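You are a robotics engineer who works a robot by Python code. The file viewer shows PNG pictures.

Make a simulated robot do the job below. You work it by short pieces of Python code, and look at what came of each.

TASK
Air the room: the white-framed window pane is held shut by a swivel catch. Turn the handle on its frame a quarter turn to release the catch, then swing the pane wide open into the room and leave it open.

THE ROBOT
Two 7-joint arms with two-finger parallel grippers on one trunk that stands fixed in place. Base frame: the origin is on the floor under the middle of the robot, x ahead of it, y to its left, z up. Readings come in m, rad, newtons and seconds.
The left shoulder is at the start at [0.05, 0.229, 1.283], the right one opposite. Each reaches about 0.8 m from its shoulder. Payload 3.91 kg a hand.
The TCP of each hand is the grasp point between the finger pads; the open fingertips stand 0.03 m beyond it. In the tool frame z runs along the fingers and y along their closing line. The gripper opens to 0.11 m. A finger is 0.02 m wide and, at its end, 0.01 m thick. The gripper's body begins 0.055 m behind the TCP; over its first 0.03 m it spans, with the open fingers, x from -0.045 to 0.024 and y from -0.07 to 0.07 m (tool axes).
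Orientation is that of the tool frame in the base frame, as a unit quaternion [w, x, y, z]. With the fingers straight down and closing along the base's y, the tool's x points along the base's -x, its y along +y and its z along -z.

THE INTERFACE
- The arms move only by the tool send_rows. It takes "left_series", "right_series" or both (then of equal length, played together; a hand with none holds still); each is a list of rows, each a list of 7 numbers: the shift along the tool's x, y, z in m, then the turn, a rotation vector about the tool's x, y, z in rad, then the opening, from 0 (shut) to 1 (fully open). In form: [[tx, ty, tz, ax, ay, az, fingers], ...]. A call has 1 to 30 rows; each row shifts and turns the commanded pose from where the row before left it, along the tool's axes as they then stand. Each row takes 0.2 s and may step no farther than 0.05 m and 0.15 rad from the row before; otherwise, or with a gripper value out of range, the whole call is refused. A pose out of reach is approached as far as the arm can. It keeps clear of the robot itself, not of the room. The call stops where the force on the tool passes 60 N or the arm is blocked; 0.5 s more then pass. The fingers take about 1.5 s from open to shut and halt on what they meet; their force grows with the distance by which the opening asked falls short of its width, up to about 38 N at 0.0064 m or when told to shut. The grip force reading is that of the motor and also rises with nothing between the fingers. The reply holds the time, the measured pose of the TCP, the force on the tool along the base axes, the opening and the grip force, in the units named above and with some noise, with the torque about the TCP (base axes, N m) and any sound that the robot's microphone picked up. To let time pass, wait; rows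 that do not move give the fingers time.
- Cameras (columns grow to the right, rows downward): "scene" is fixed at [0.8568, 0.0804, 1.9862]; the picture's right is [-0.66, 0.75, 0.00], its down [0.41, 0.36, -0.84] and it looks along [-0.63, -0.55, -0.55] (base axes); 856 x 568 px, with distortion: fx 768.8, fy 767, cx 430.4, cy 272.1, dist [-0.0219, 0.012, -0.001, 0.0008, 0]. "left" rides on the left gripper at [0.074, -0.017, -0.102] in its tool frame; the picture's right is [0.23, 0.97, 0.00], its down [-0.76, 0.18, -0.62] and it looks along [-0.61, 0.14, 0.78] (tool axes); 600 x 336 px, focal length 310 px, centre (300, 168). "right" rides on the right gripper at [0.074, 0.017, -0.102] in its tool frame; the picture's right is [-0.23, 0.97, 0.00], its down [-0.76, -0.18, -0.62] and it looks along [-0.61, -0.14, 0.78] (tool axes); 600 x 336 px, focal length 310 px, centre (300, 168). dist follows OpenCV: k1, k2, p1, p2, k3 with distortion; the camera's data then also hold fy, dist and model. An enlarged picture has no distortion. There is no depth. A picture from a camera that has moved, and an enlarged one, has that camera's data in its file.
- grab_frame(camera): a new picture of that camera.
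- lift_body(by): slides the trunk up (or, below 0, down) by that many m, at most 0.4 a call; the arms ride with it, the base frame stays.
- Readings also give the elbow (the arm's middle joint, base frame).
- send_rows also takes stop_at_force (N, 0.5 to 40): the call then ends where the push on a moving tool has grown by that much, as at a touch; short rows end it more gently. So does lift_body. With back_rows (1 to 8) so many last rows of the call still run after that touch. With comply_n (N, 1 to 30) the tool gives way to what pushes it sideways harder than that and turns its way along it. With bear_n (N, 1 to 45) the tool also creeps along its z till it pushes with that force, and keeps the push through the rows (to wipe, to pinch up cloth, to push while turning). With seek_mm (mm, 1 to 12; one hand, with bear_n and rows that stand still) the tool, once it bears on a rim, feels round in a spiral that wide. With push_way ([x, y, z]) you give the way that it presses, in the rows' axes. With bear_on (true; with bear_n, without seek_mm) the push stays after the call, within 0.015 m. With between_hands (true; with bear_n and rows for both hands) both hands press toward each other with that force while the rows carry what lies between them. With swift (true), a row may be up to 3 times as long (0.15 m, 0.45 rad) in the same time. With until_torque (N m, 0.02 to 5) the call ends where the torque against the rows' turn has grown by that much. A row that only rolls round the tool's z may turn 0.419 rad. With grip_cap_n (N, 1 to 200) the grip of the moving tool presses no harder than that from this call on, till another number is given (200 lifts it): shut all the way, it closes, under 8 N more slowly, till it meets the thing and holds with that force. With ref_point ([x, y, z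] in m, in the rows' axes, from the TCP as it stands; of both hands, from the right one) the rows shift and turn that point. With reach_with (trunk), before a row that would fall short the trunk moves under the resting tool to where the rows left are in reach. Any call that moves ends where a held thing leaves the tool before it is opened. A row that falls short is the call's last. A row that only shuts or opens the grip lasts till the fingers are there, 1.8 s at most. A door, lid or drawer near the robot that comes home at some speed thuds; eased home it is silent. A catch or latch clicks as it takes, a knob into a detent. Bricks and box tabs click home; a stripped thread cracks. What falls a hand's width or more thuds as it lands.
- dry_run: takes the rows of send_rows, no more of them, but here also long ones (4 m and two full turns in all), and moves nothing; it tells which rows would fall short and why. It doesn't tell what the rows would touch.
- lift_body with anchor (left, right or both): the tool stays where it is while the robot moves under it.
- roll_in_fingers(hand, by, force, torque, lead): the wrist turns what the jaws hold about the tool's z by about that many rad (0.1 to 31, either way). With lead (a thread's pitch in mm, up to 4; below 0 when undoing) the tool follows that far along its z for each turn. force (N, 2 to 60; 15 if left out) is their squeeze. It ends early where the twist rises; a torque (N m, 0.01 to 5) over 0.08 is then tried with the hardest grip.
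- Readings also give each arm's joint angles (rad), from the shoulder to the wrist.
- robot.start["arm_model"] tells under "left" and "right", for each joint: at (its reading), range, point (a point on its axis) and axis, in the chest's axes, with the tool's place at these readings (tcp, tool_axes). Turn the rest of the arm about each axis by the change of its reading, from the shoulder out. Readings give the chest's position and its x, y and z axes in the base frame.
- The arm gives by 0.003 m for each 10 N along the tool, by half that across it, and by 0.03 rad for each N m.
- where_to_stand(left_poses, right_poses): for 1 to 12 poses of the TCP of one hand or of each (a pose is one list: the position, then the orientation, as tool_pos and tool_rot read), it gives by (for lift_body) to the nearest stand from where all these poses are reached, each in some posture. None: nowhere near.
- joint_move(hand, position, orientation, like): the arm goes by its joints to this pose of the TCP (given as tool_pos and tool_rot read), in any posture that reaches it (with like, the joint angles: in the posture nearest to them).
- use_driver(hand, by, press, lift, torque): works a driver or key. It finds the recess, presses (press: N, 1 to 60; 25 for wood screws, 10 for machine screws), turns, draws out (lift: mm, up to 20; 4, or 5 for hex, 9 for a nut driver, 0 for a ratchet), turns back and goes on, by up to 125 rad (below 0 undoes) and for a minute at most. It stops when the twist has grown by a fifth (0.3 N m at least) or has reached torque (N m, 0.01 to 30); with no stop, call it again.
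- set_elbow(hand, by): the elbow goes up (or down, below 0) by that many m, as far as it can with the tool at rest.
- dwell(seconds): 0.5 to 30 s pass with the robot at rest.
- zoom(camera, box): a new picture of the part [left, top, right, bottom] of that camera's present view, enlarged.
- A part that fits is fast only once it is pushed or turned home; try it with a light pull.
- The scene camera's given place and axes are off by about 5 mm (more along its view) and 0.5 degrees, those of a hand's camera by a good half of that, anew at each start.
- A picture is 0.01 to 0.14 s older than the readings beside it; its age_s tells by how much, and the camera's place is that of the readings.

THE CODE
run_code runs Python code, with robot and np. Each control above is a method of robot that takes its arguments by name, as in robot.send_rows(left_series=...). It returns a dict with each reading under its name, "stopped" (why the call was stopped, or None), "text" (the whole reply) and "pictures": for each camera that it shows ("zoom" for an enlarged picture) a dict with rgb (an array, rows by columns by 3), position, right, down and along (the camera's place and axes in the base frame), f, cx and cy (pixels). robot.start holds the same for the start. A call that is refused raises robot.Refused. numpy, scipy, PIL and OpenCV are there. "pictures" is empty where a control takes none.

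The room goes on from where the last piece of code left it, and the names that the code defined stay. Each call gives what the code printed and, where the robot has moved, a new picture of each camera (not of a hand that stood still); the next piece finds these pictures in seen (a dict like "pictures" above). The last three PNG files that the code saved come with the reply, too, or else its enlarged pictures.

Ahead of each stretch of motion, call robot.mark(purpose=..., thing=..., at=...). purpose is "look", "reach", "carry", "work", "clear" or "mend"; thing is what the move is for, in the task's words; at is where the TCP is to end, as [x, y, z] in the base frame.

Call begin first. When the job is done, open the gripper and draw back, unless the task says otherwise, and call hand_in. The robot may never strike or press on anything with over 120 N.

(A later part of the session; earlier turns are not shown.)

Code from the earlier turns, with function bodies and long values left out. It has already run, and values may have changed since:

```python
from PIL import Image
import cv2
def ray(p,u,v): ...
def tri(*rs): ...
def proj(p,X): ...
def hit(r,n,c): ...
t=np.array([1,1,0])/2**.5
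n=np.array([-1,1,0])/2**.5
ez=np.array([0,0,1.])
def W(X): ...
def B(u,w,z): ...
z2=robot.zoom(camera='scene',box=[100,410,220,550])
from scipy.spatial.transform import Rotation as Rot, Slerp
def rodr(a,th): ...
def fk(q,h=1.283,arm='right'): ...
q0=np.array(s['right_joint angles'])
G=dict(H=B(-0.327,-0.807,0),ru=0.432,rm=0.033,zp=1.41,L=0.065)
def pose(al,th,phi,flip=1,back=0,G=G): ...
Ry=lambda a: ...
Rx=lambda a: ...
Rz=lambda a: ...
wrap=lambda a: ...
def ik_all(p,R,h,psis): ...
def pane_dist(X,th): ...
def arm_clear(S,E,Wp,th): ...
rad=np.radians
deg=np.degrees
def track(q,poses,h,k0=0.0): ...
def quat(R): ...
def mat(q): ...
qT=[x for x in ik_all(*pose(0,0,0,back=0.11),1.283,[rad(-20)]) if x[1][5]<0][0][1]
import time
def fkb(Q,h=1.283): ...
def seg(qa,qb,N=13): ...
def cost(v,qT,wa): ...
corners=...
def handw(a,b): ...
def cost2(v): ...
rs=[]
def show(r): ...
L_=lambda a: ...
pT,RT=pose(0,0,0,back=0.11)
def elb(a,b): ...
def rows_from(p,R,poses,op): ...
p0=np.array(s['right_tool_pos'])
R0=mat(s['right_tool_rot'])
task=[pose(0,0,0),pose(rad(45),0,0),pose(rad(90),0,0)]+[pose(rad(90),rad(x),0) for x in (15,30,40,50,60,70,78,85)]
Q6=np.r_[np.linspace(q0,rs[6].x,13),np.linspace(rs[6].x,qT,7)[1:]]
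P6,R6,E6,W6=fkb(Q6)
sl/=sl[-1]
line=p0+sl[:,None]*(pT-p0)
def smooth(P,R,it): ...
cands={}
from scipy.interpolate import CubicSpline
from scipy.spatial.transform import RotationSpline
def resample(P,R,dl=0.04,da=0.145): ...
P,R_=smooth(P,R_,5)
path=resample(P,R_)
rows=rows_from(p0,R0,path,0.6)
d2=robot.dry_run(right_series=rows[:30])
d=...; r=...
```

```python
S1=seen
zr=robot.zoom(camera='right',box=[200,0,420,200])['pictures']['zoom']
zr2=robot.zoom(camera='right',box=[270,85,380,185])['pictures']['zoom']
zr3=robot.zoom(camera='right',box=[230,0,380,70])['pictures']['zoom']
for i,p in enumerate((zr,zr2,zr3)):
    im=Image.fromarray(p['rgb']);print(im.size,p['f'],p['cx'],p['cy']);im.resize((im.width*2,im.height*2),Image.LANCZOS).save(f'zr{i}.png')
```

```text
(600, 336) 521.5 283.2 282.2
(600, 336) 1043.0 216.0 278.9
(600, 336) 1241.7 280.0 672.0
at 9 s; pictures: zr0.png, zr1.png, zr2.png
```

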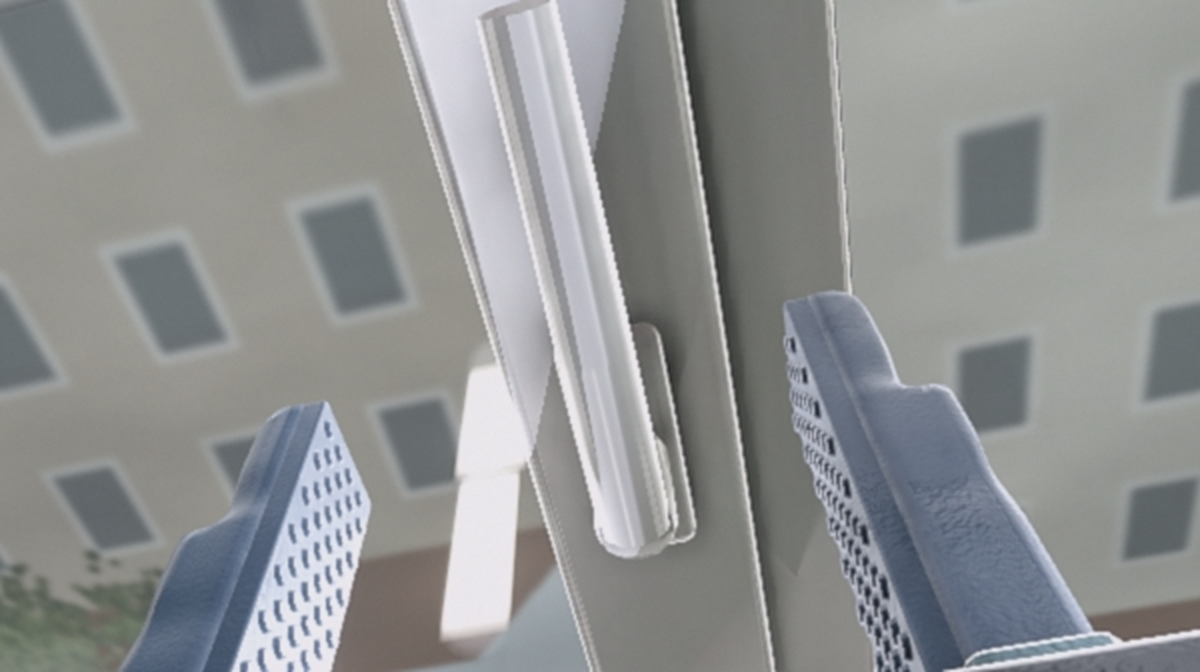

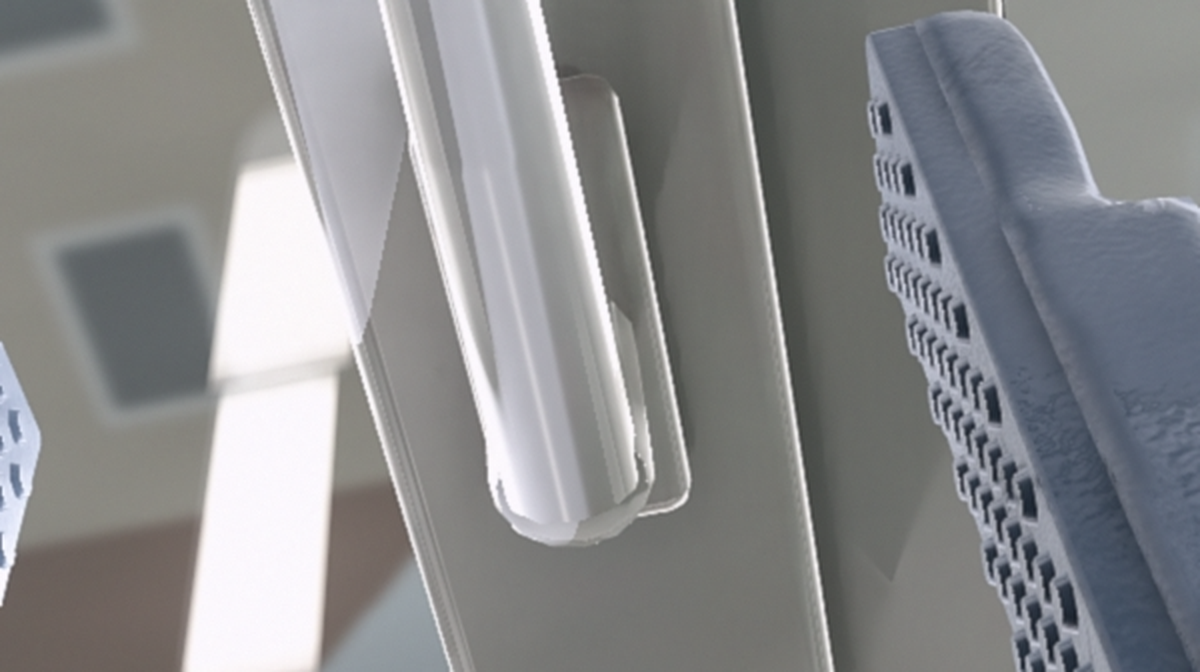

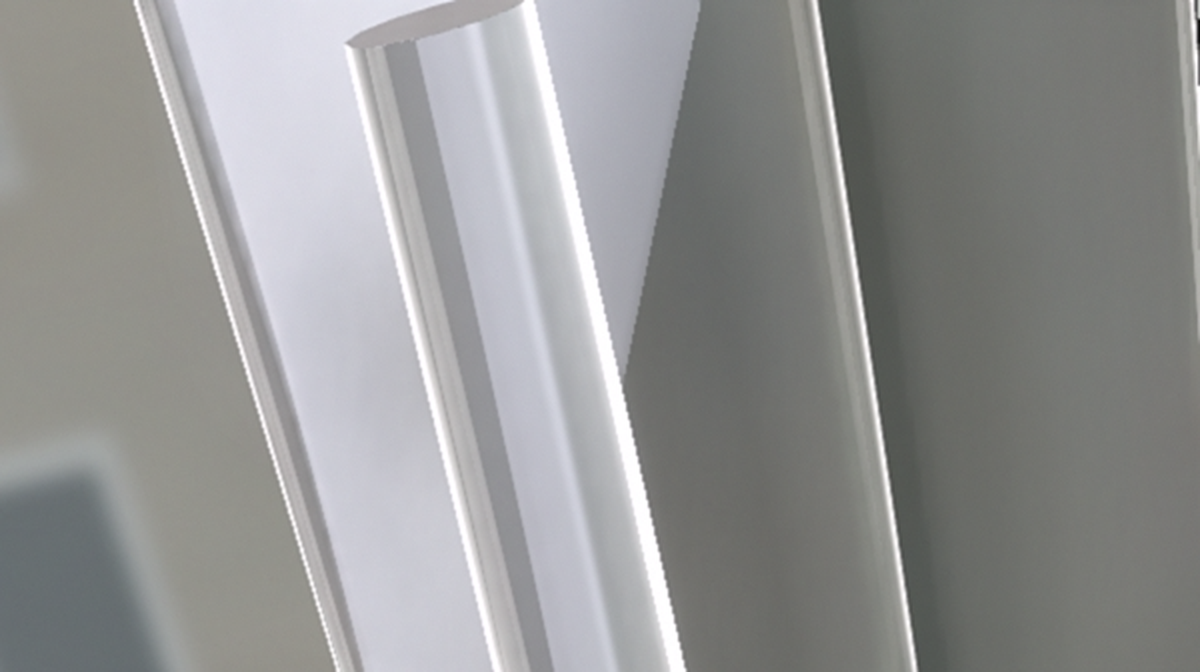

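```python
np.set_printoptions(precision=4,suppress=True,linewidth=200)
Z2=z2['pictures']['zoom']
for nm,a,b in (('tip',ray(zr3,219,11),ray(Z2,550,503)),('neckend',ray(zr2,285,237.5),ray(Z2,478,180)),('platebot+',ray(zr2,305,42),ray(Z2,328,320)),('platetop+',ray(zr2,342,252),ray(Z2,272,138))):
    X,e=tri(a,b);print(nm,W(X),e,'hand-ray at that w',W(hit(a,n,X@n)),'scene-ray at that u',W(hit(b,t,X@t)))
for uv in [(250,0),(450,670),(738,0),(822,670)]:
    print('stile edge',W(hit(ray(zr2,uv[0]/2,uv[1]/2),n,-0.822)))
print('lever width',W(hit(ray(zr3,346/2,44/2),n,-0.775)),W(hit(ray(zr3,533/2,0),n,-0.775)))
pc=np.array(r['right_tool_pos']);Rc=mat(r['right_tool_rot'])
zs=robot.zoom(camera='scene',box=[230,440,380,560])['pictures']['zoom']
im=zs['rgb'].copy();im2=cv2.resize(zr['rgb'],None,fx=2,fy=2)
for x in (-.01,.01):
    for y in (-.0329,.0329,-.0429,.0429):
        X=pc+Rc@[x,y,0.03]
        cv2.circle(im,tuple(int(round(v)) for v in proj(zs,X)),2,(255,0,0),-1)
        cv2.circle(im2,tuple(int(round(2*v)) for v in proj(zr,X)),3,(255,0,0),-1)
Image.fromarray(im).save('a.png');Image.fromarray(im2).save('b.png')
```

```text
tip [ 0.1075 -0.7724  1.2995] [0.0023723296294175973, 0.002372329629417557] hand-ray at that w [ 0.1056 -0.7724  1.3009] scene-ray at that u [ 0.1075 -0.7735  1.2957]
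neckend [ 0.1058 -0.7708  1.4171] [0.000385206901535717, 0.0003852069015357411] hand-ray at that w [ 0.1055 -0.7708  1.4174] scene-ray at that u [ 0.1058 -0.7711  1.4166]
platebot+ [ 0.1194 -0.8102  1.3857] [0.0010720500730280712, 0.0010720500730278658] hand-ray at that w [ 0.1185 -0.8102  1.3865] scene-ray at that u [ 0.1194 -0.8109  1.3842]
platetop+ [ 0.1197 -0.8085  1.4517] [0.0029262052748866276, 0.002926205274886538] hand-ray at that w [ 0.1175 -0.8085  1.4542] scene-ray at that u [ 0.1197 -0.8108  1.4481]
stile edge [ 0.0745 -0.822   1.37  ]
stile edge [ 0.0741 -0.822   1.4904]
stile edge [ 0.1366 -0.822   1.3843]
stile edge [ 0.1342 -0.822   1.5042]
lever width [ 0.0981 -0.775   1.3013] [ 0.1128 -0.775   1.3016]
at 9 s; pictures: a.png, b.png
```

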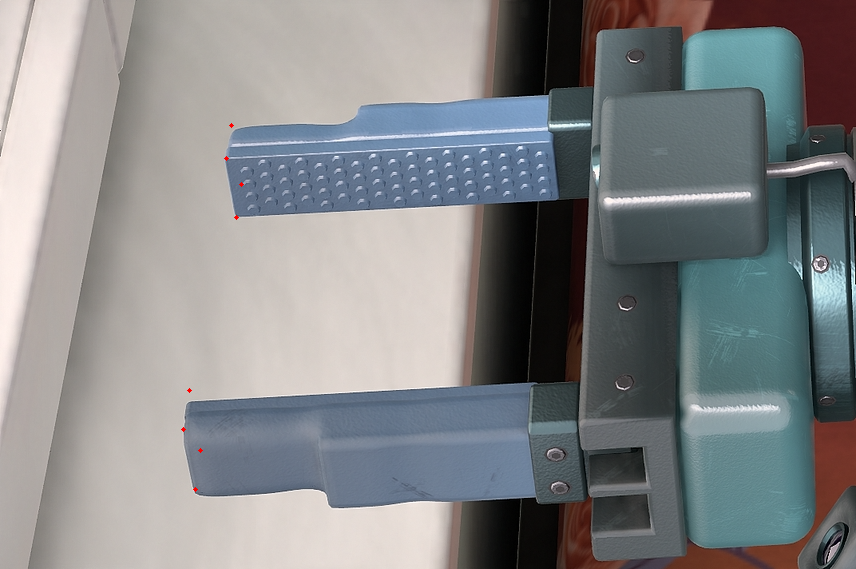

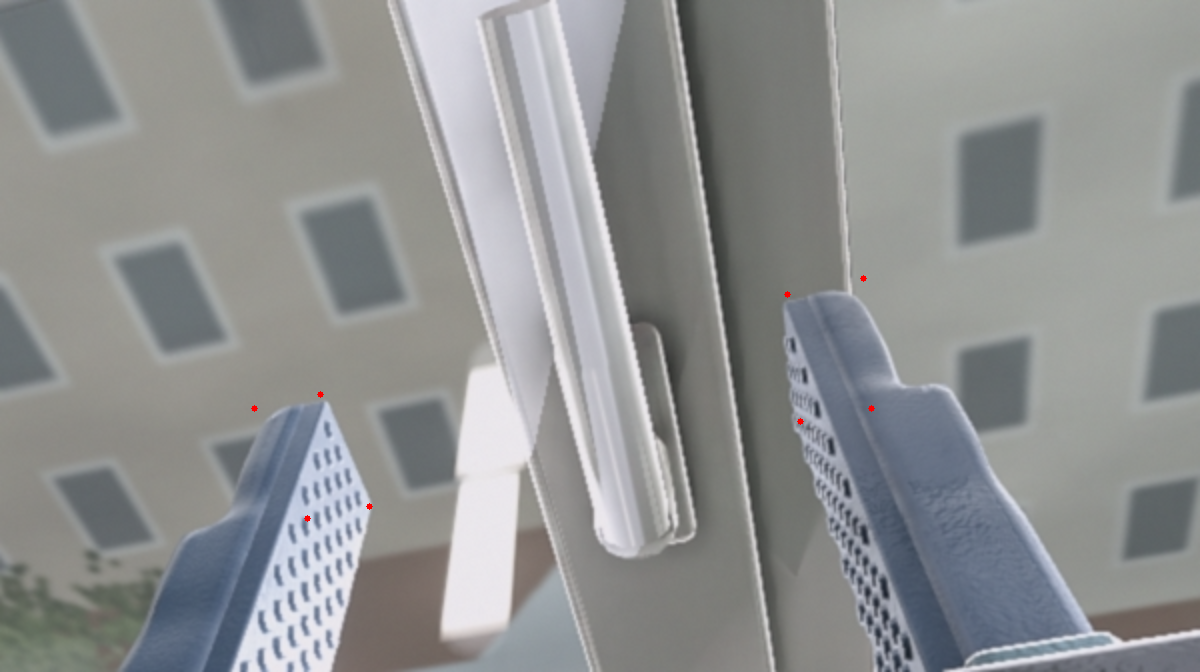

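```python
G.update(ru=0.4325,rm=0.034,zp=1.4175,L=0.07)
pG,RG=pose(0,0,0)
robot.mark(purpose='reach',thing='window handle',at=L_(pG))
fr=[0.22,0.5,0.75,0.92,1.0]
poses=[(pT+(pG-pT)*f,RG) for f in fr]+[(pG,RG)]
r=robot.send_rows(right_series=rows_from(pT,RT,poses,[0.55,0.48,0.42,0.38,0.35,0.0]));show(r)
print(W(np.array(r['right_tool_pos'])),W(pG))
```

```text
{'stopped': None, 'time': 11.4, 'right_tool_pos': [0.6218, -0.4722, 1.3471], 'right_tool_rot': [0.654, 0.27, 0.653, -0.271], 'right_wrist_force': [1.7, 1.8, -0.4], 'right_wrist_torque': [0.02, -0.06, 0.03], 'right_finger_gap': 0.0165, 'right_gripper_force': 38.7, 'right_joint angles': [0.908, 0.281, 0.063, 1.593, -0.593, -1.103, 0.433], 'right_elbow': [0.2953, -0.3162, 1.1158], "right joints allow a turn about the tool's z of": [3.316, -4.363], 'chest position': [0.0001, -0.0005, 1.2826]}
[ 0.1058 -0.7736  1.3471] [ 0.1055 -0.773   1.3475]
at 11 s; pictures: scene, right
```

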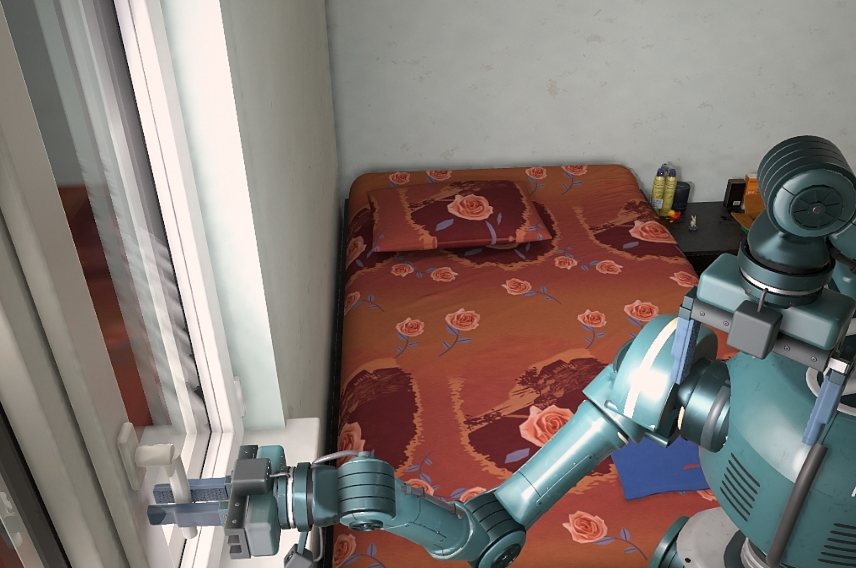

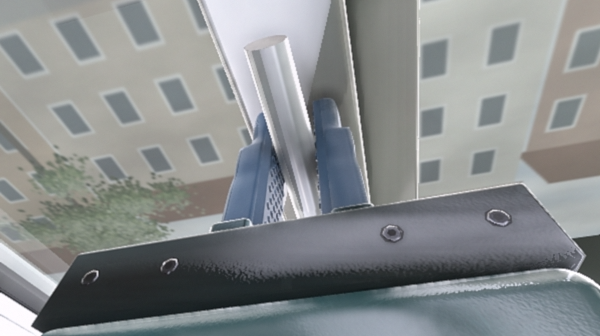

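```python
poses=[pose(rad(a),0,0) for a in np.linspace(0,90,16)[1:]]
robot.mark(purpose='work',thing='window handle',at=L_(poses[-1][0]))
r=robot.send_rows(right_series=rows_from(pG,RG,poses,0.0),stop_at_force=25);print(r['text'])
print(W(np.array(r['right_tool_pos'])),W(poses[-1][0]))
```

```text
time: 14.6
left_tool_pos: [0.284, -0.0536, 1.5281]
left_tool_rot: [0.001, 0.001, 1.0, -0.001]
left_wrist_force: [0.8, -0.4, 0.5]
left_wrist_torque: [-0.02, -0.01, 0.01]
left_finger_gap: 0.1101
left_gripper_force: 0.1
left_joint angles: [2.84, -0.122, -1.972, 0.885, -0.255, 2.011, -2.091]
left_elbow: [0.149, 0.1743, 1.5726]
right_tool_pos: [0.5909, -0.5016, 1.3637]
right_tool_rot: [0.501, -0.008, 0.709, -0.496]
right_wrist_force: [2.0, -0.7, 0.8]
right_wrist_torque: [0.44, -0.43, -0.06]
right_finger_gap: 0.0193
right_gripper_force: 38.2
right_joint angles: [0.883, 0.579, -0.08, 1.686, -0.335, -1.237, -0.232]
right_elbow: [0.2648, -0.3977, 1.1326]
right joints allow a turn about the tool's z of: [4.538, -3.491]
trunk travel left (down, up): [-0.502, 0.001]
chest position: [0.0002, -0.0005, 1.2828]
chest axes: [[1.0, -0.0001, -0.0003], [0.0001, 1.0, -0.0002], [0.0003, 0.0002, 1.0]]
stopped in row 10 (right hand): the force on the tool changed by as much as was asked; the commanded pose now lies on the row's line, as far along as the tool got
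[ 0.0631 -0.7725  1.3637] [ 0.0355 -0.773   1.4175]
at 15 s; pictures: scene, right
```

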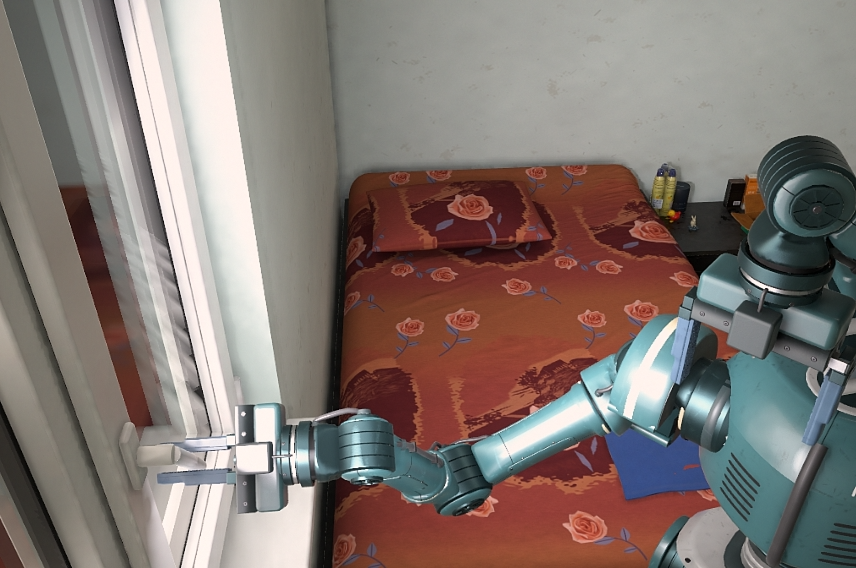

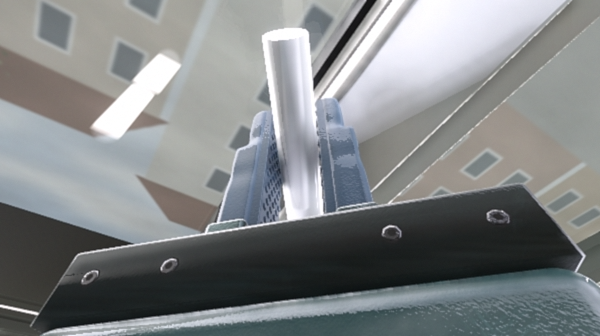

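```python
def state(r):
    p=np.array(r['right_tool_pos']);R=mat(r['right_tool_rot']);w=W(p)
    ap=np.arctan2(0.1055-w[0],1.4175-w[2]);ar=np.arctan2(-R[:,0]@t,-R[2,0])
    F=np.array(r['right_wrist_force']);T=np.array(r['right_wrist_torque'])
    piv=B(0.1055,w[1],1.4175)
    print('pos ang %.1f roll %.1f rad %.4f w %.4f'%(deg(ap),deg(ar),np.hypot(0.1055-w[0],1.4175-w[2]),w[1]),'F tool',(R.T@F).round(1),'T tool',(R.T@T).round(2),'M pivot %.2f'%((T+np.cross(p-piv,F))@n),'gap',r['right_finger_gap'],r['stopped'])
    return p,R
state(r)
za=robot.zoom(camera='scene',box=[100,400,280,530])['pictures']['zoom']
zb=robot.zoom(camera='right',box=[150,0,500,230])['pictures']['zoom']
X=W(hit(ray(seen['right'],285,35),n,-0.7725));print(X,deg(np.arctan2(0.1055-X[0],1.4175-X[2])),np.hypot(0.1055-X[0],1.4175-X[2]))
```

```text
pos ang 38.2 roll 45.4 rad 0.0685 w -0.7725 F tool [-1.2  0.   1.9] T tool [0.04 0.04 0.62] M pivot -0.63 gap 0.0193 stopped in row 10 (right hand): the force on the tool changed by as much as was asked; the commanded pose now lies on the row's line, as far along as the tool got
[ 0.0336 -0.7725  1.3232] 37.344882377024234 0.11858703468766041
at 15 s; pictures: 062_zoom.png, 063_zoom.png
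```

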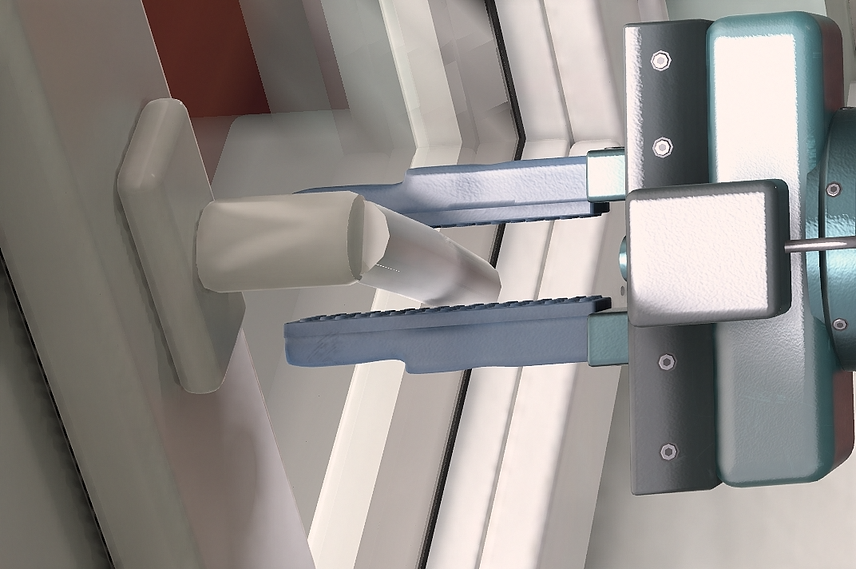

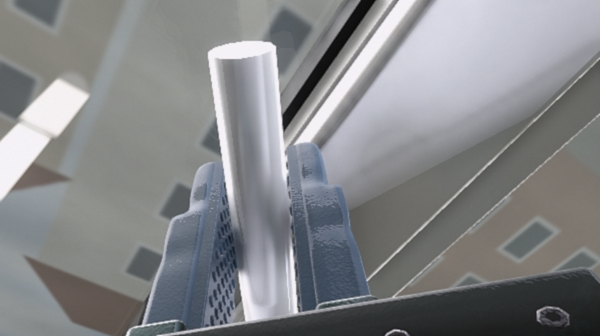

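```python
def cmd_est(r):
    p=np.array(r['right_tool_pos']);R=mat(r['right_tool_rot'])
    F=R.T@np.array(r['right_wrist_force']);T=np.array(r['right_wrist_torque'])
    return p-R@(F*np.array([.00015,.00015,.0003])),Rot.from_rotvec(-0.03*T).as_matrix()@R
pc,Rc=cmd_est(r)
G['L']=0.0685
robot.mark(purpose='work',thing='window handle',at=L_(pose(rad(90),0,0)[0]))
poses=[(pose(rad(a),0,0)[0],pose(rad(46),0,0)[1]) for a in (41,44)]
r=robot.send_rows(right_series=rows_from(pc,Rc,poses,0.0));pc,Rc=poses[-1];state(r)
if np.linalg.norm(r['right_wrist_force'])<22:
    poses=[pose(rad(a),0,0) for a in (47,50)]
    r=robot.send_rows(right_series=rows_from(pc,Rc,poses,0.0));pc,Rc=poses[-1];state(r)
print(r['text'][-300:])
```

```text
pos ang 38.2 roll 45.0 rad 0.0685 w -0.7731 F tool [-0.1  9.1 -1.9] T tool [ 0.19 -0.18  0.61] M pivot -1.22 gap 0.0191 None
pos ang 37.2 roll 48.1 rad 0.0687 w -0.7736 F tool [-4.8 18.1 -1.7] T tool [-0.05  0.06  1.19] M pivot -2.47 gap 0.0202 None
86, -0.325, -1.257, -0.269]
right_elbow: [0.2609, -0.3983, 1.1355]
right joints allow a turn about the tool's z of: [4.538, -3.316]
trunk travel left (down, up): [-0.502, 0.001]
chest position: [0.002, 0.0002, 1.2823]
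chest axes: [[1.0, 0.0001, -0.0028], [-0.0001, 1.0, -0.001], [0.0028, 0.001, 1.0]]
at 16 s; pictures: scene, left
```

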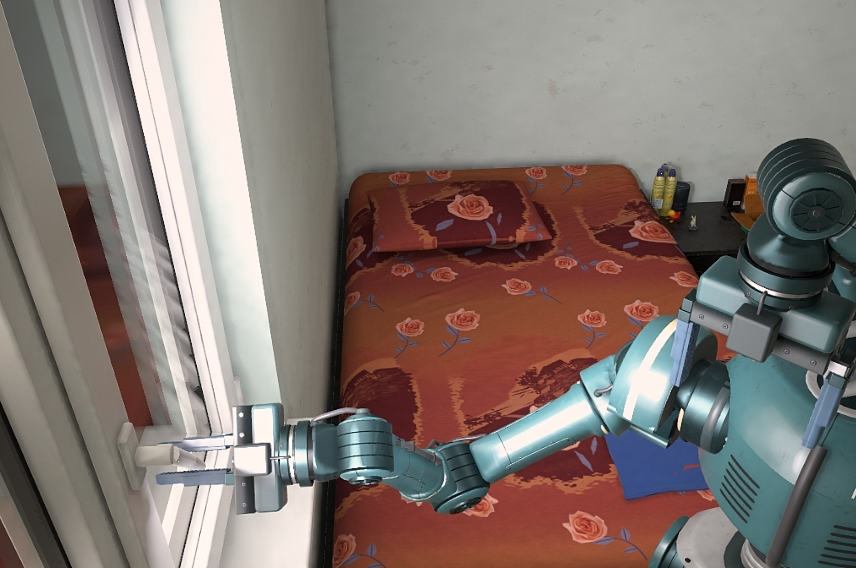

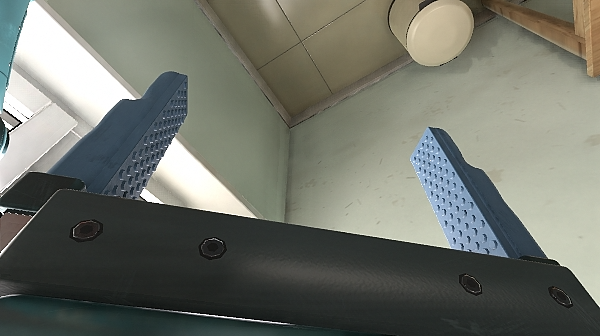

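```python
print(mat(r['right_tool_rot']).T@np.c_[t,n,ez])
za=robot.zoom(camera='scene',box=[0,300,150,568])['pictures']['zoom']
zc=robot.zoom(camera='scene',box=[30,390,190,520])['pictures']['zoom']
g=robot.grab_frame(camera='right')['pictures']['right']
Image.fromarray(za['rgb']).save('a.png')
a=zc['rgb'].astype(float);a=np.clip((a-40)*1.8,0,255).astype('uint8');Image.fromarray(a).save('b.png')
Image.fromarray(g['rgb']).resize((1200,672),Image.LANCZOS).save('c.png')
```

```text
[[-0.7446  0.0026 -0.6675]
 [ 0.6674  0.0181 -0.7445]
 [ 0.0101 -0.9998 -0.0152]]
at 16 s; pictures: a.png, b.png, c.png
```

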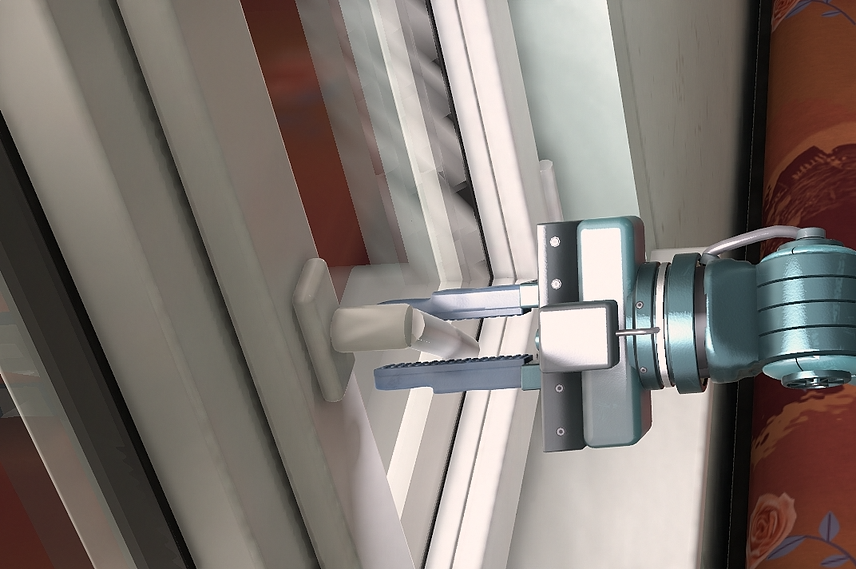

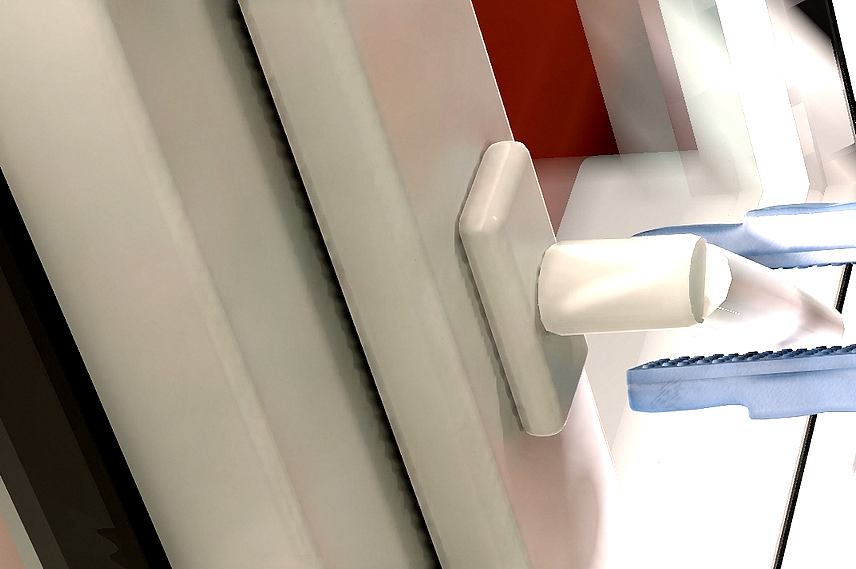

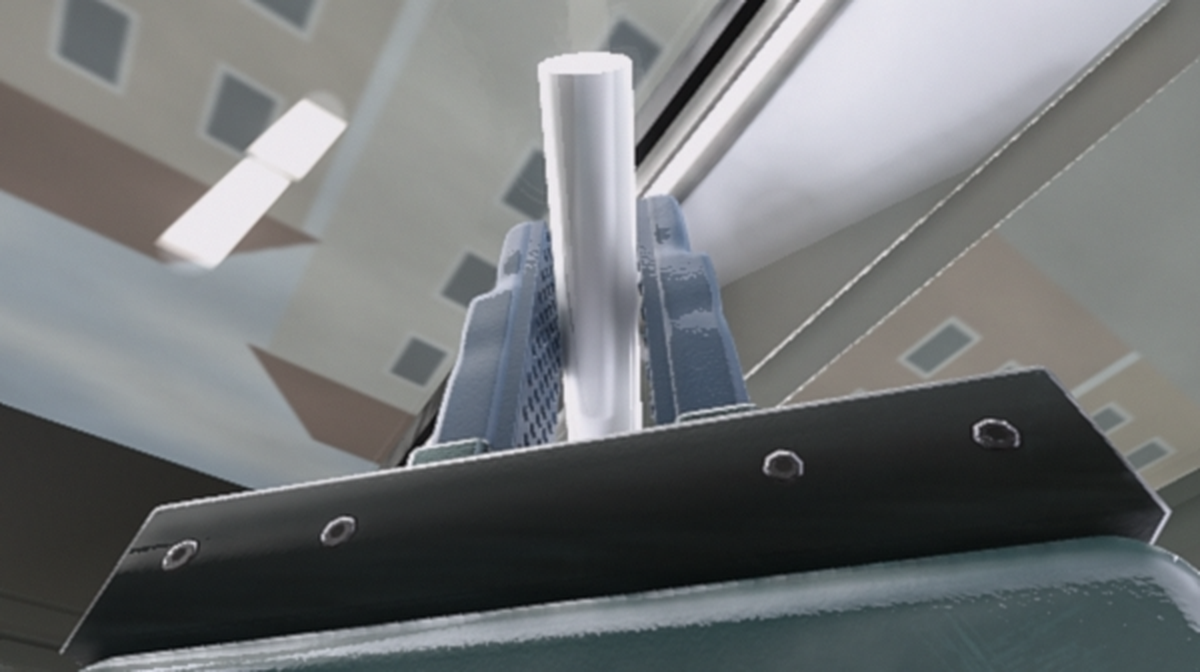

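```python
zn=robot.zoom(camera='scene',box=[100,400,280,530])['pictures']['zoom']
old=np.array(Image.open('062_zoom.png').convert('RGB'))
ov=np.dstack([old.mean(2),zn['rgb'].mean(2),zn['rgb'].mean(2)]).astype('uint8')
Image.fromarray(ov[100:420,100:650]).resize((1100,640),Image.LANCZOS).save('a.png')
for q,ch in (([0.908, 0.281, 0.063, 1.593, -0.593, -1.103, 0.433],[0.0001, -0.0005, 1.2826]),([0.883, 0.579, -0.08, 1.686, -0.335, -1.237, -0.232],[0.0002, -0.0005, 1.2828]),(r['right_joint angles'],r['chest position'])):
    w=W(fk(np.array(q))[0]);print(q,w,deg(np.arctan2(0.1055-w[0],1.4175-w[2])))
print(W(pc),W(np.array(r['right_tool_pos'])),r['left_tool_pos'])
print(r['text'])
```

```text
Traceback (most recent call last):
  File "code31", line 3, in <module>
    old=np.array(Image.open('062_zoom.png').convert('RGB'))
                 ~~~~~~~~~~^^^^^^^^^^^^^^^^
FileNotFoundError: [Errno 2] No such file or directory: '062_zoom.png'
at 16 s; pictures: 070_zoom.png
```

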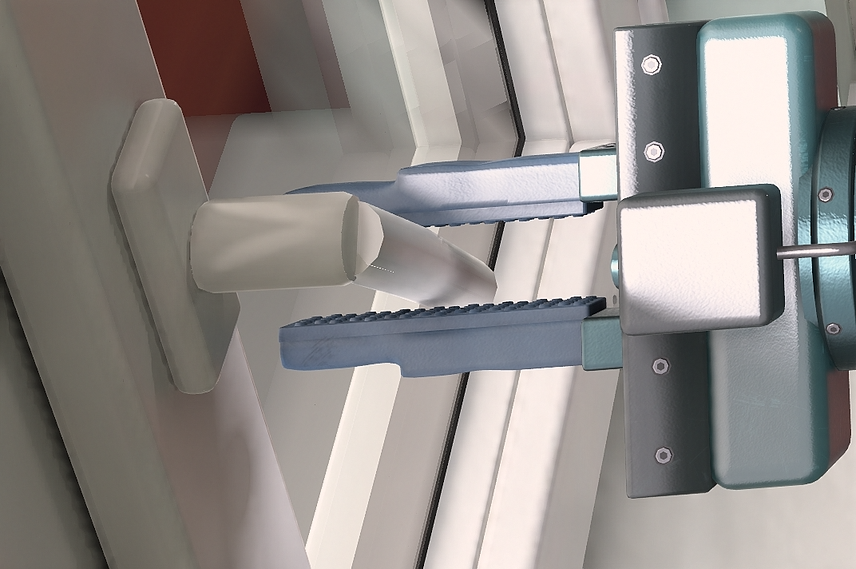

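```python
for q in ([0.908, 0.281, 0.063, 1.593, -0.593, -1.103, 0.433],[0.883, 0.579, -0.08, 1.686, -0.335, -1.237, -0.232],r['right_joint angles']):
    w=W(fk(np.array(q))[0]);print(q,w,deg(np.arctan2(0.1055-w[0],1.4175-w[2])))
print(W(pc),W(np.array(r['right_tool_pos'])),r['left_tool_pos'])
print(r['text'])
# plate position at start vs now
X=hit(ray(Z2,297,52),t,0.10);print(W(X),proj(zn,X))
```

```text
[0.908, 0.281, 0.063, 1.593, -0.593, -1.103, 0.433] [ 0.1049 -0.7736  1.3476] 0.4647418771341362
[0.883, 0.579, -0.08, 1.686, -0.335, -1.237, -0.232] [ 0.0636 -0.7725  1.3626] 37.38629463080082
[0.894, 0.595, -0.094, 1.686, -0.325, -1.257, -0.269] [ 0.0611 -0.7721  1.3654] 40.48210254507395
[ 0.053  -0.773   1.3735] [ 0.064  -0.7736  1.3628] [0.2873, -0.0521, 1.5271]
time: 16.2
left_tool_pos: [0.2873, -0.0521, 1.5271]
left_tool_rot: [-0.001, 0.0, 1.0, -0.002]
left_wrist_force: [0.0, 0.1, 0.2]
left_wrist_torque: [0.0, 0.0, 0.02]
left_finger_gap: 0.1101
left_gripper_force: 0.1
left_joint angles: [2.84, -0.124, -1.972, 0.881, -0.255, 2.014, -2.091]
left_elbow: [0.149, 0.1743, 1.5726]
right_tool_pos: [0.5923, -0.5018, 1.3628]
right_tool_rot: [0.485, -0.023, 0.712, -0.507]
right_wrist_force: [9.6, 12.5, -10.3]
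right_wrist_torque: [0.9, -0.78, -0.03]
right_finger_gap: 0.0202
right_gripper_force: 38.1
right_joint angles: [0.894, 0.595, -0.094, 1.686, -0.325, -1.257, -0.269]
right_elbow: [0.2609, -0.3983, 1.1355]
right joints allow a turn about the tool's z of: [4.538, -3.316]
trunk travel left (down, up): [-0.502, 0.001]
chest position: [0.002, 0.0002, 1.2823]
chest axes: [[1.0, 0.0001, -0.0028], [-0.0001, 1.0, -0.001], [0.0028, 0.001, 1.0]]
[ 0.1    -0.8082  1.4568] [156.5468  99.7951]
at 16 s; pictures: none, as the robot has not moved
```

```python
poses=[(pose(rad(a),0,0)[0],pose(rad(b),0,0)[1]) for a,b in ((53,51.5),(56,53),(58,54))]
r=robot.send_rows(right_series=rows_from(pc,Rc,poses,0.0));pc,Rc=poses[-1];state(r)
print(r['text'][-200:])
```

```text
pos ang 39.1 roll 52.6 rad 0.0683 w -0.7739 F tool [-1.  27.9 -4.6] T tool [0.   0.03 1.06] M pivot -2.92 gap 0.021 None
ut the tool's z of: [4.712, -3.316]
trunk travel left (down, up): [-0.502, 0.001]
chest position: [0.0031, 0.0015, 1.2817]
chest axes: [[1.0, 0.0, -0.0035], [0.0, 1.0, -0.0011], [0.0035, 0.0011, 1.0]]
at 17 s; pictures: scene, right
```

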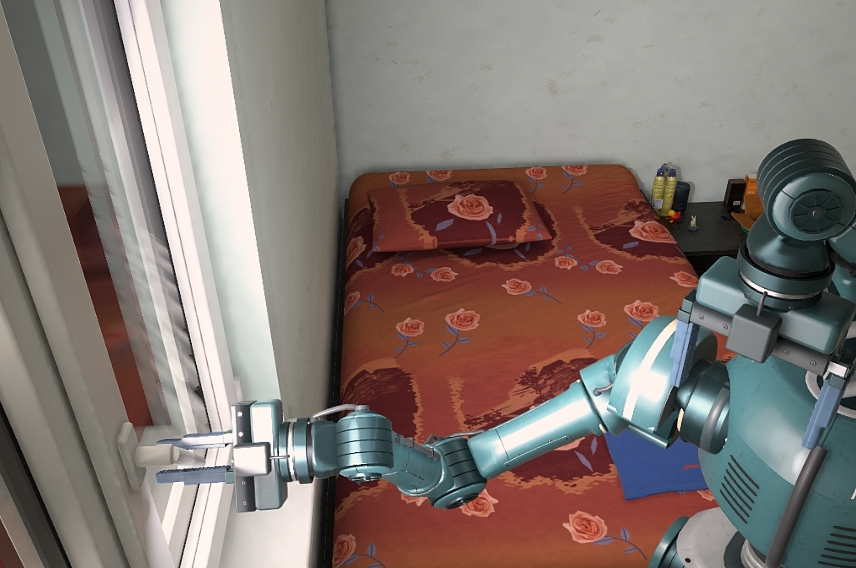

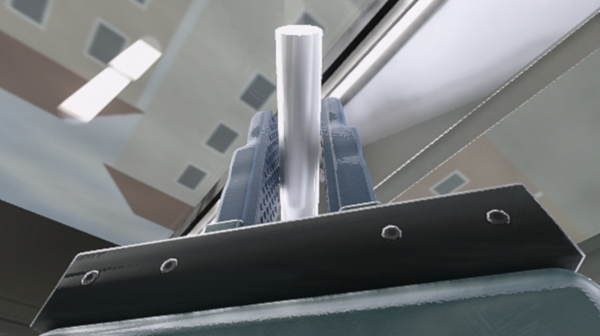

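```python
zn2=robot.zoom(camera='scene',box=[100,400,280,530])['pictures']['zoom']
ov=np.dstack([zn['rgb'].mean(2),zn2['rgb'].mean(2),zn2['rgb'].mean(2)]).astype('uint8')
Image.fromarray(zn2['rgb']).save('a.png')
Image.fromarray(ov[100:420,100:650]).resize((1100,640),Image.LANCZOS).save('b.png')
for p,uv in ((g,(293,31.5)),(seen['right'],(299,30))):
    X=W(hit(ray(p,*uv),n,-0.7735));print(X,deg(np.arctan2(0.1055-X[0],1.4175-X[2])),np.hypot(0.1055-X[0],1.4175-X[2]))
for a in (35,37,39,41,43): print(a,proj(zn2,B(0.1055-0.119*np.sin(rad(a)),-0.7735,1.4175-0.119*np.cos(rad(a)))))
```

```text
[ 0.0342 -0.7735  1.3253] 37.724703730665304 0.1165409671615173
[ 0.0314 -0.7735  1.3278] 39.54566005621488 0.11632851941729323
35 [465.8995 303.9532]
37 [466.7664 287.8498]
39 [467.4964 271.7415]
41 [468.0896 255.6403]
43 [468.5462 239.5583]
at 17 s; pictures: a.png, b.png
```

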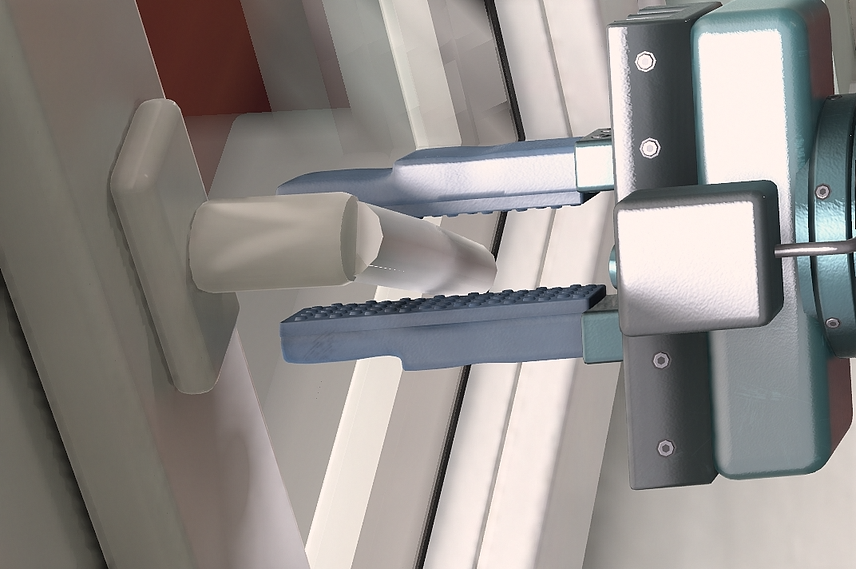

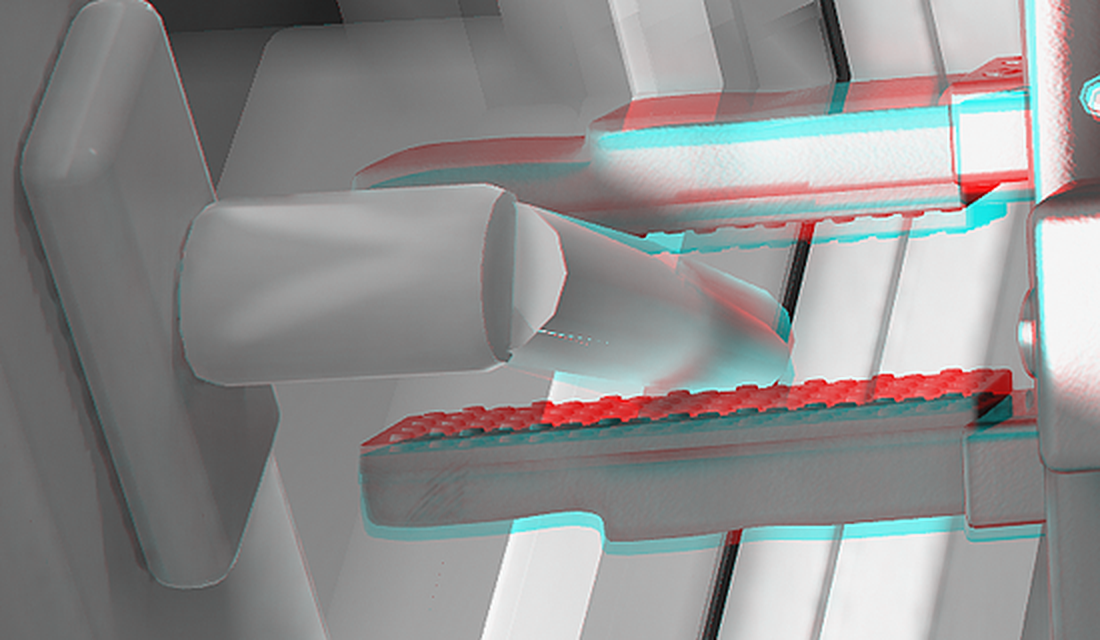

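```python
poses=[(pose(rad(a),0,0)[0],pose(rad(b),0,0)[1]) for a,b in ((61,56),(64,58))]
r=robot.send_rows(right_series=rows_from(pc,Rc,poses,0.0));pc,Rc=poses[-1];state(r)
```

```text
pos ang 43.5 roll 57.1 rad 0.0677 w -0.7745 F tool [ 1.9 30.4 -6.6] T tool [ 0.14 -0.11  0.86] M pivot -2.82 gap 0.0212 None
at 18 s; pictures: scene, right
```

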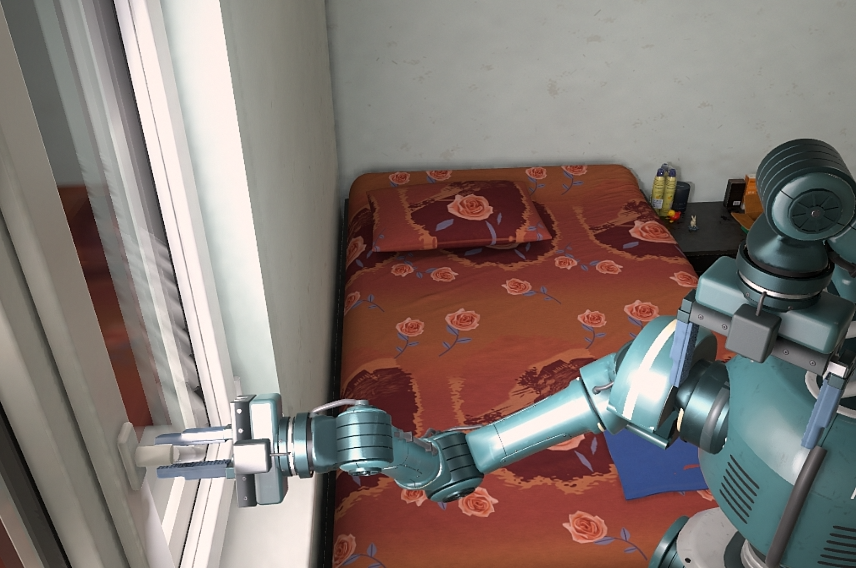

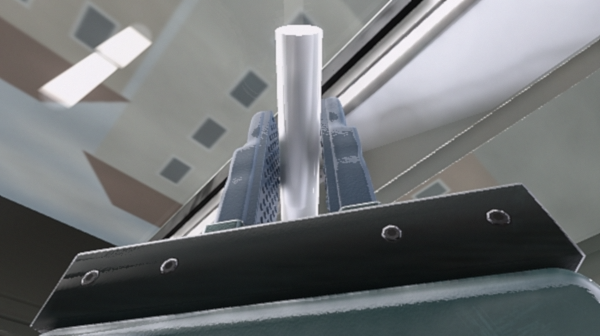

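```python
def cp(a,b,L=0.071,dw=0.001):
    g_=dict(G);g_['L']=L
    return pose(rad(a),0,0,G=g_)[0]+dw*n,pose(rad(b),0,0)[1]
poses=[cp(a,b) for a,b in zip(np.linspace(64,92,8)[1:],np.linspace(58,86,8)[1:])]
r=robot.send_rows(right_series=rows_from(pc,Rc,poses,0.0),stop_at_force=20);pc,Rc=poses[-1];state(r)
print(r['text'][-250:])
```

```text
pos ang 78.1 roll 84.6 rad 0.0691 w -0.7724 F tool [3.4 1.8 1.2] T tool [-0.01 -0.04  0.52] M pivot -0.63 gap 0.0181 stopped in row 7 (right hand): the force on the tool changed by as much as was asked; the commanded pose now lies on the row's line, as far along as the tool got
, 0.0006, 1.2826]
chest axes: [[1.0, 0.0, 0.0], [0.0, 1.0, 0.0009], [0.0, -0.0009, 1.0]]
stopped in row 7 (right hand): the force on the tool changed by as much as was asked; the commanded pose now lies on the row's line, as far along as the tool got
at 20 s; pictures: scene, right, left
```

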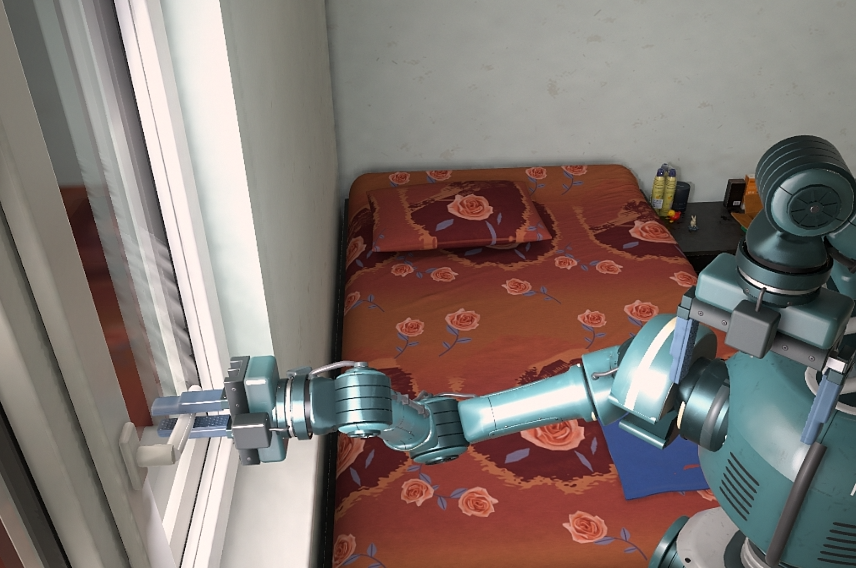

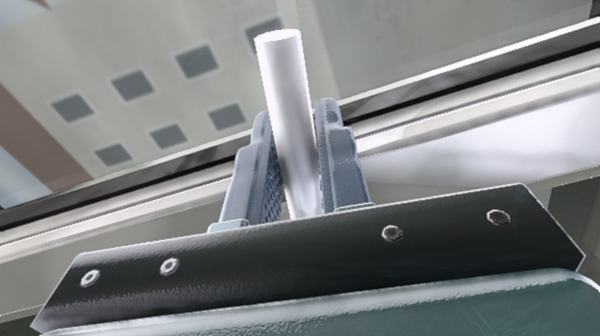

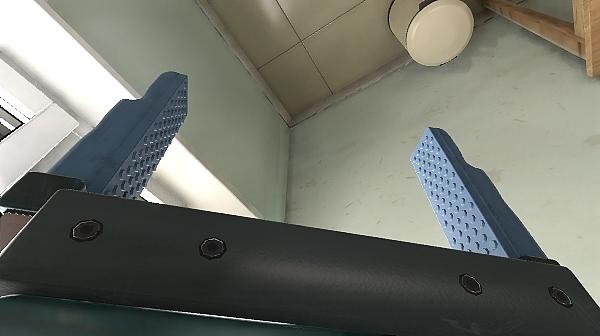

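```python
pc,Rc=cmd_est(r)
poses=[cp(a,b,L=0.0695) for a,b in ((84,87),(89,89),(94,91))]
r=robot.send_rows(right_series=rows_from(pc,Rc,poses,0.0));pc,Rc=poses[-1];state(r)
print(r['text'][-250:])
```

```text
pos ang 83.6 roll 90.4 rad 0.0683 w -0.7734 F tool [ 5.1 34.7 -6.8] T tool [-0.06  0.08  0.6 ] M pivot -2.90 gap 0.0189 None
1, -0.4522, 1.1926]
right joints allow a turn about the tool's z of: [5.411, -2.618]
trunk travel left (down, up): [-0.502, 0.001]
chest position: [0.0018, -0.0032, 1.2813]
chest axes: [[1.0, 0.0, -0.0015], [0.0, 1.0, 0.0027], [0.0015, -0.0027, 1.0]]
at 21 s; pictures: scene, right
```

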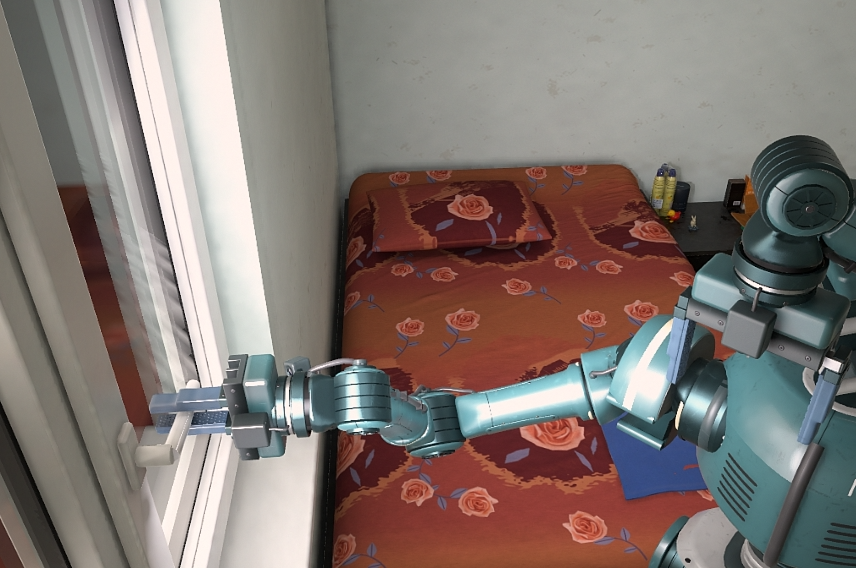

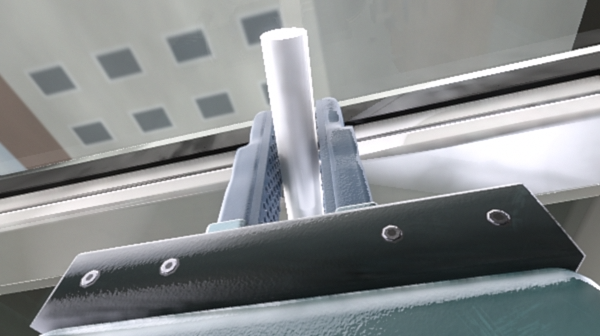

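```python
poses=[cp(a,b,L=0.0695) for a,b in ((97.5,94.5),(100.5,97.5))]
r=robot.send_rows(right_series=rows_from(pc,Rc,poses,0.0));pc,Rc=poses[-1];state(r)
print(r['text'][-350:])
zb=robot.zoom(camera='right',box=[150,0,500,230])['pictures']['zoom']
```

```text
pos ang 90.1 roll 96.5 rad 0.0684 w -0.7729 F tool [  3.9  36.9 -10.9] T tool [0.01 0.06 0.79] M pivot -3.25 gap 0.0189 None
er_force: 37.9
right_joint angles: [1.1, 0.841, -0.342, 1.662, -0.101, -1.37, -0.993]
right_elbow: [0.249, -0.457, 1.2015]
right joints allow a turn about the tool's z of: [5.585, -2.443]
trunk travel left (down, up): [-0.502, 0.001]
chest position: [0.0002, -0.003, 1.2821]
chest axes: [[1.0, 0.0, -0.0007], [0.0, 1.0, 0.003], [0.0007, -0.003, 1.0]]
at 22 s; pictures: scene, right, 081_zoom.png
```

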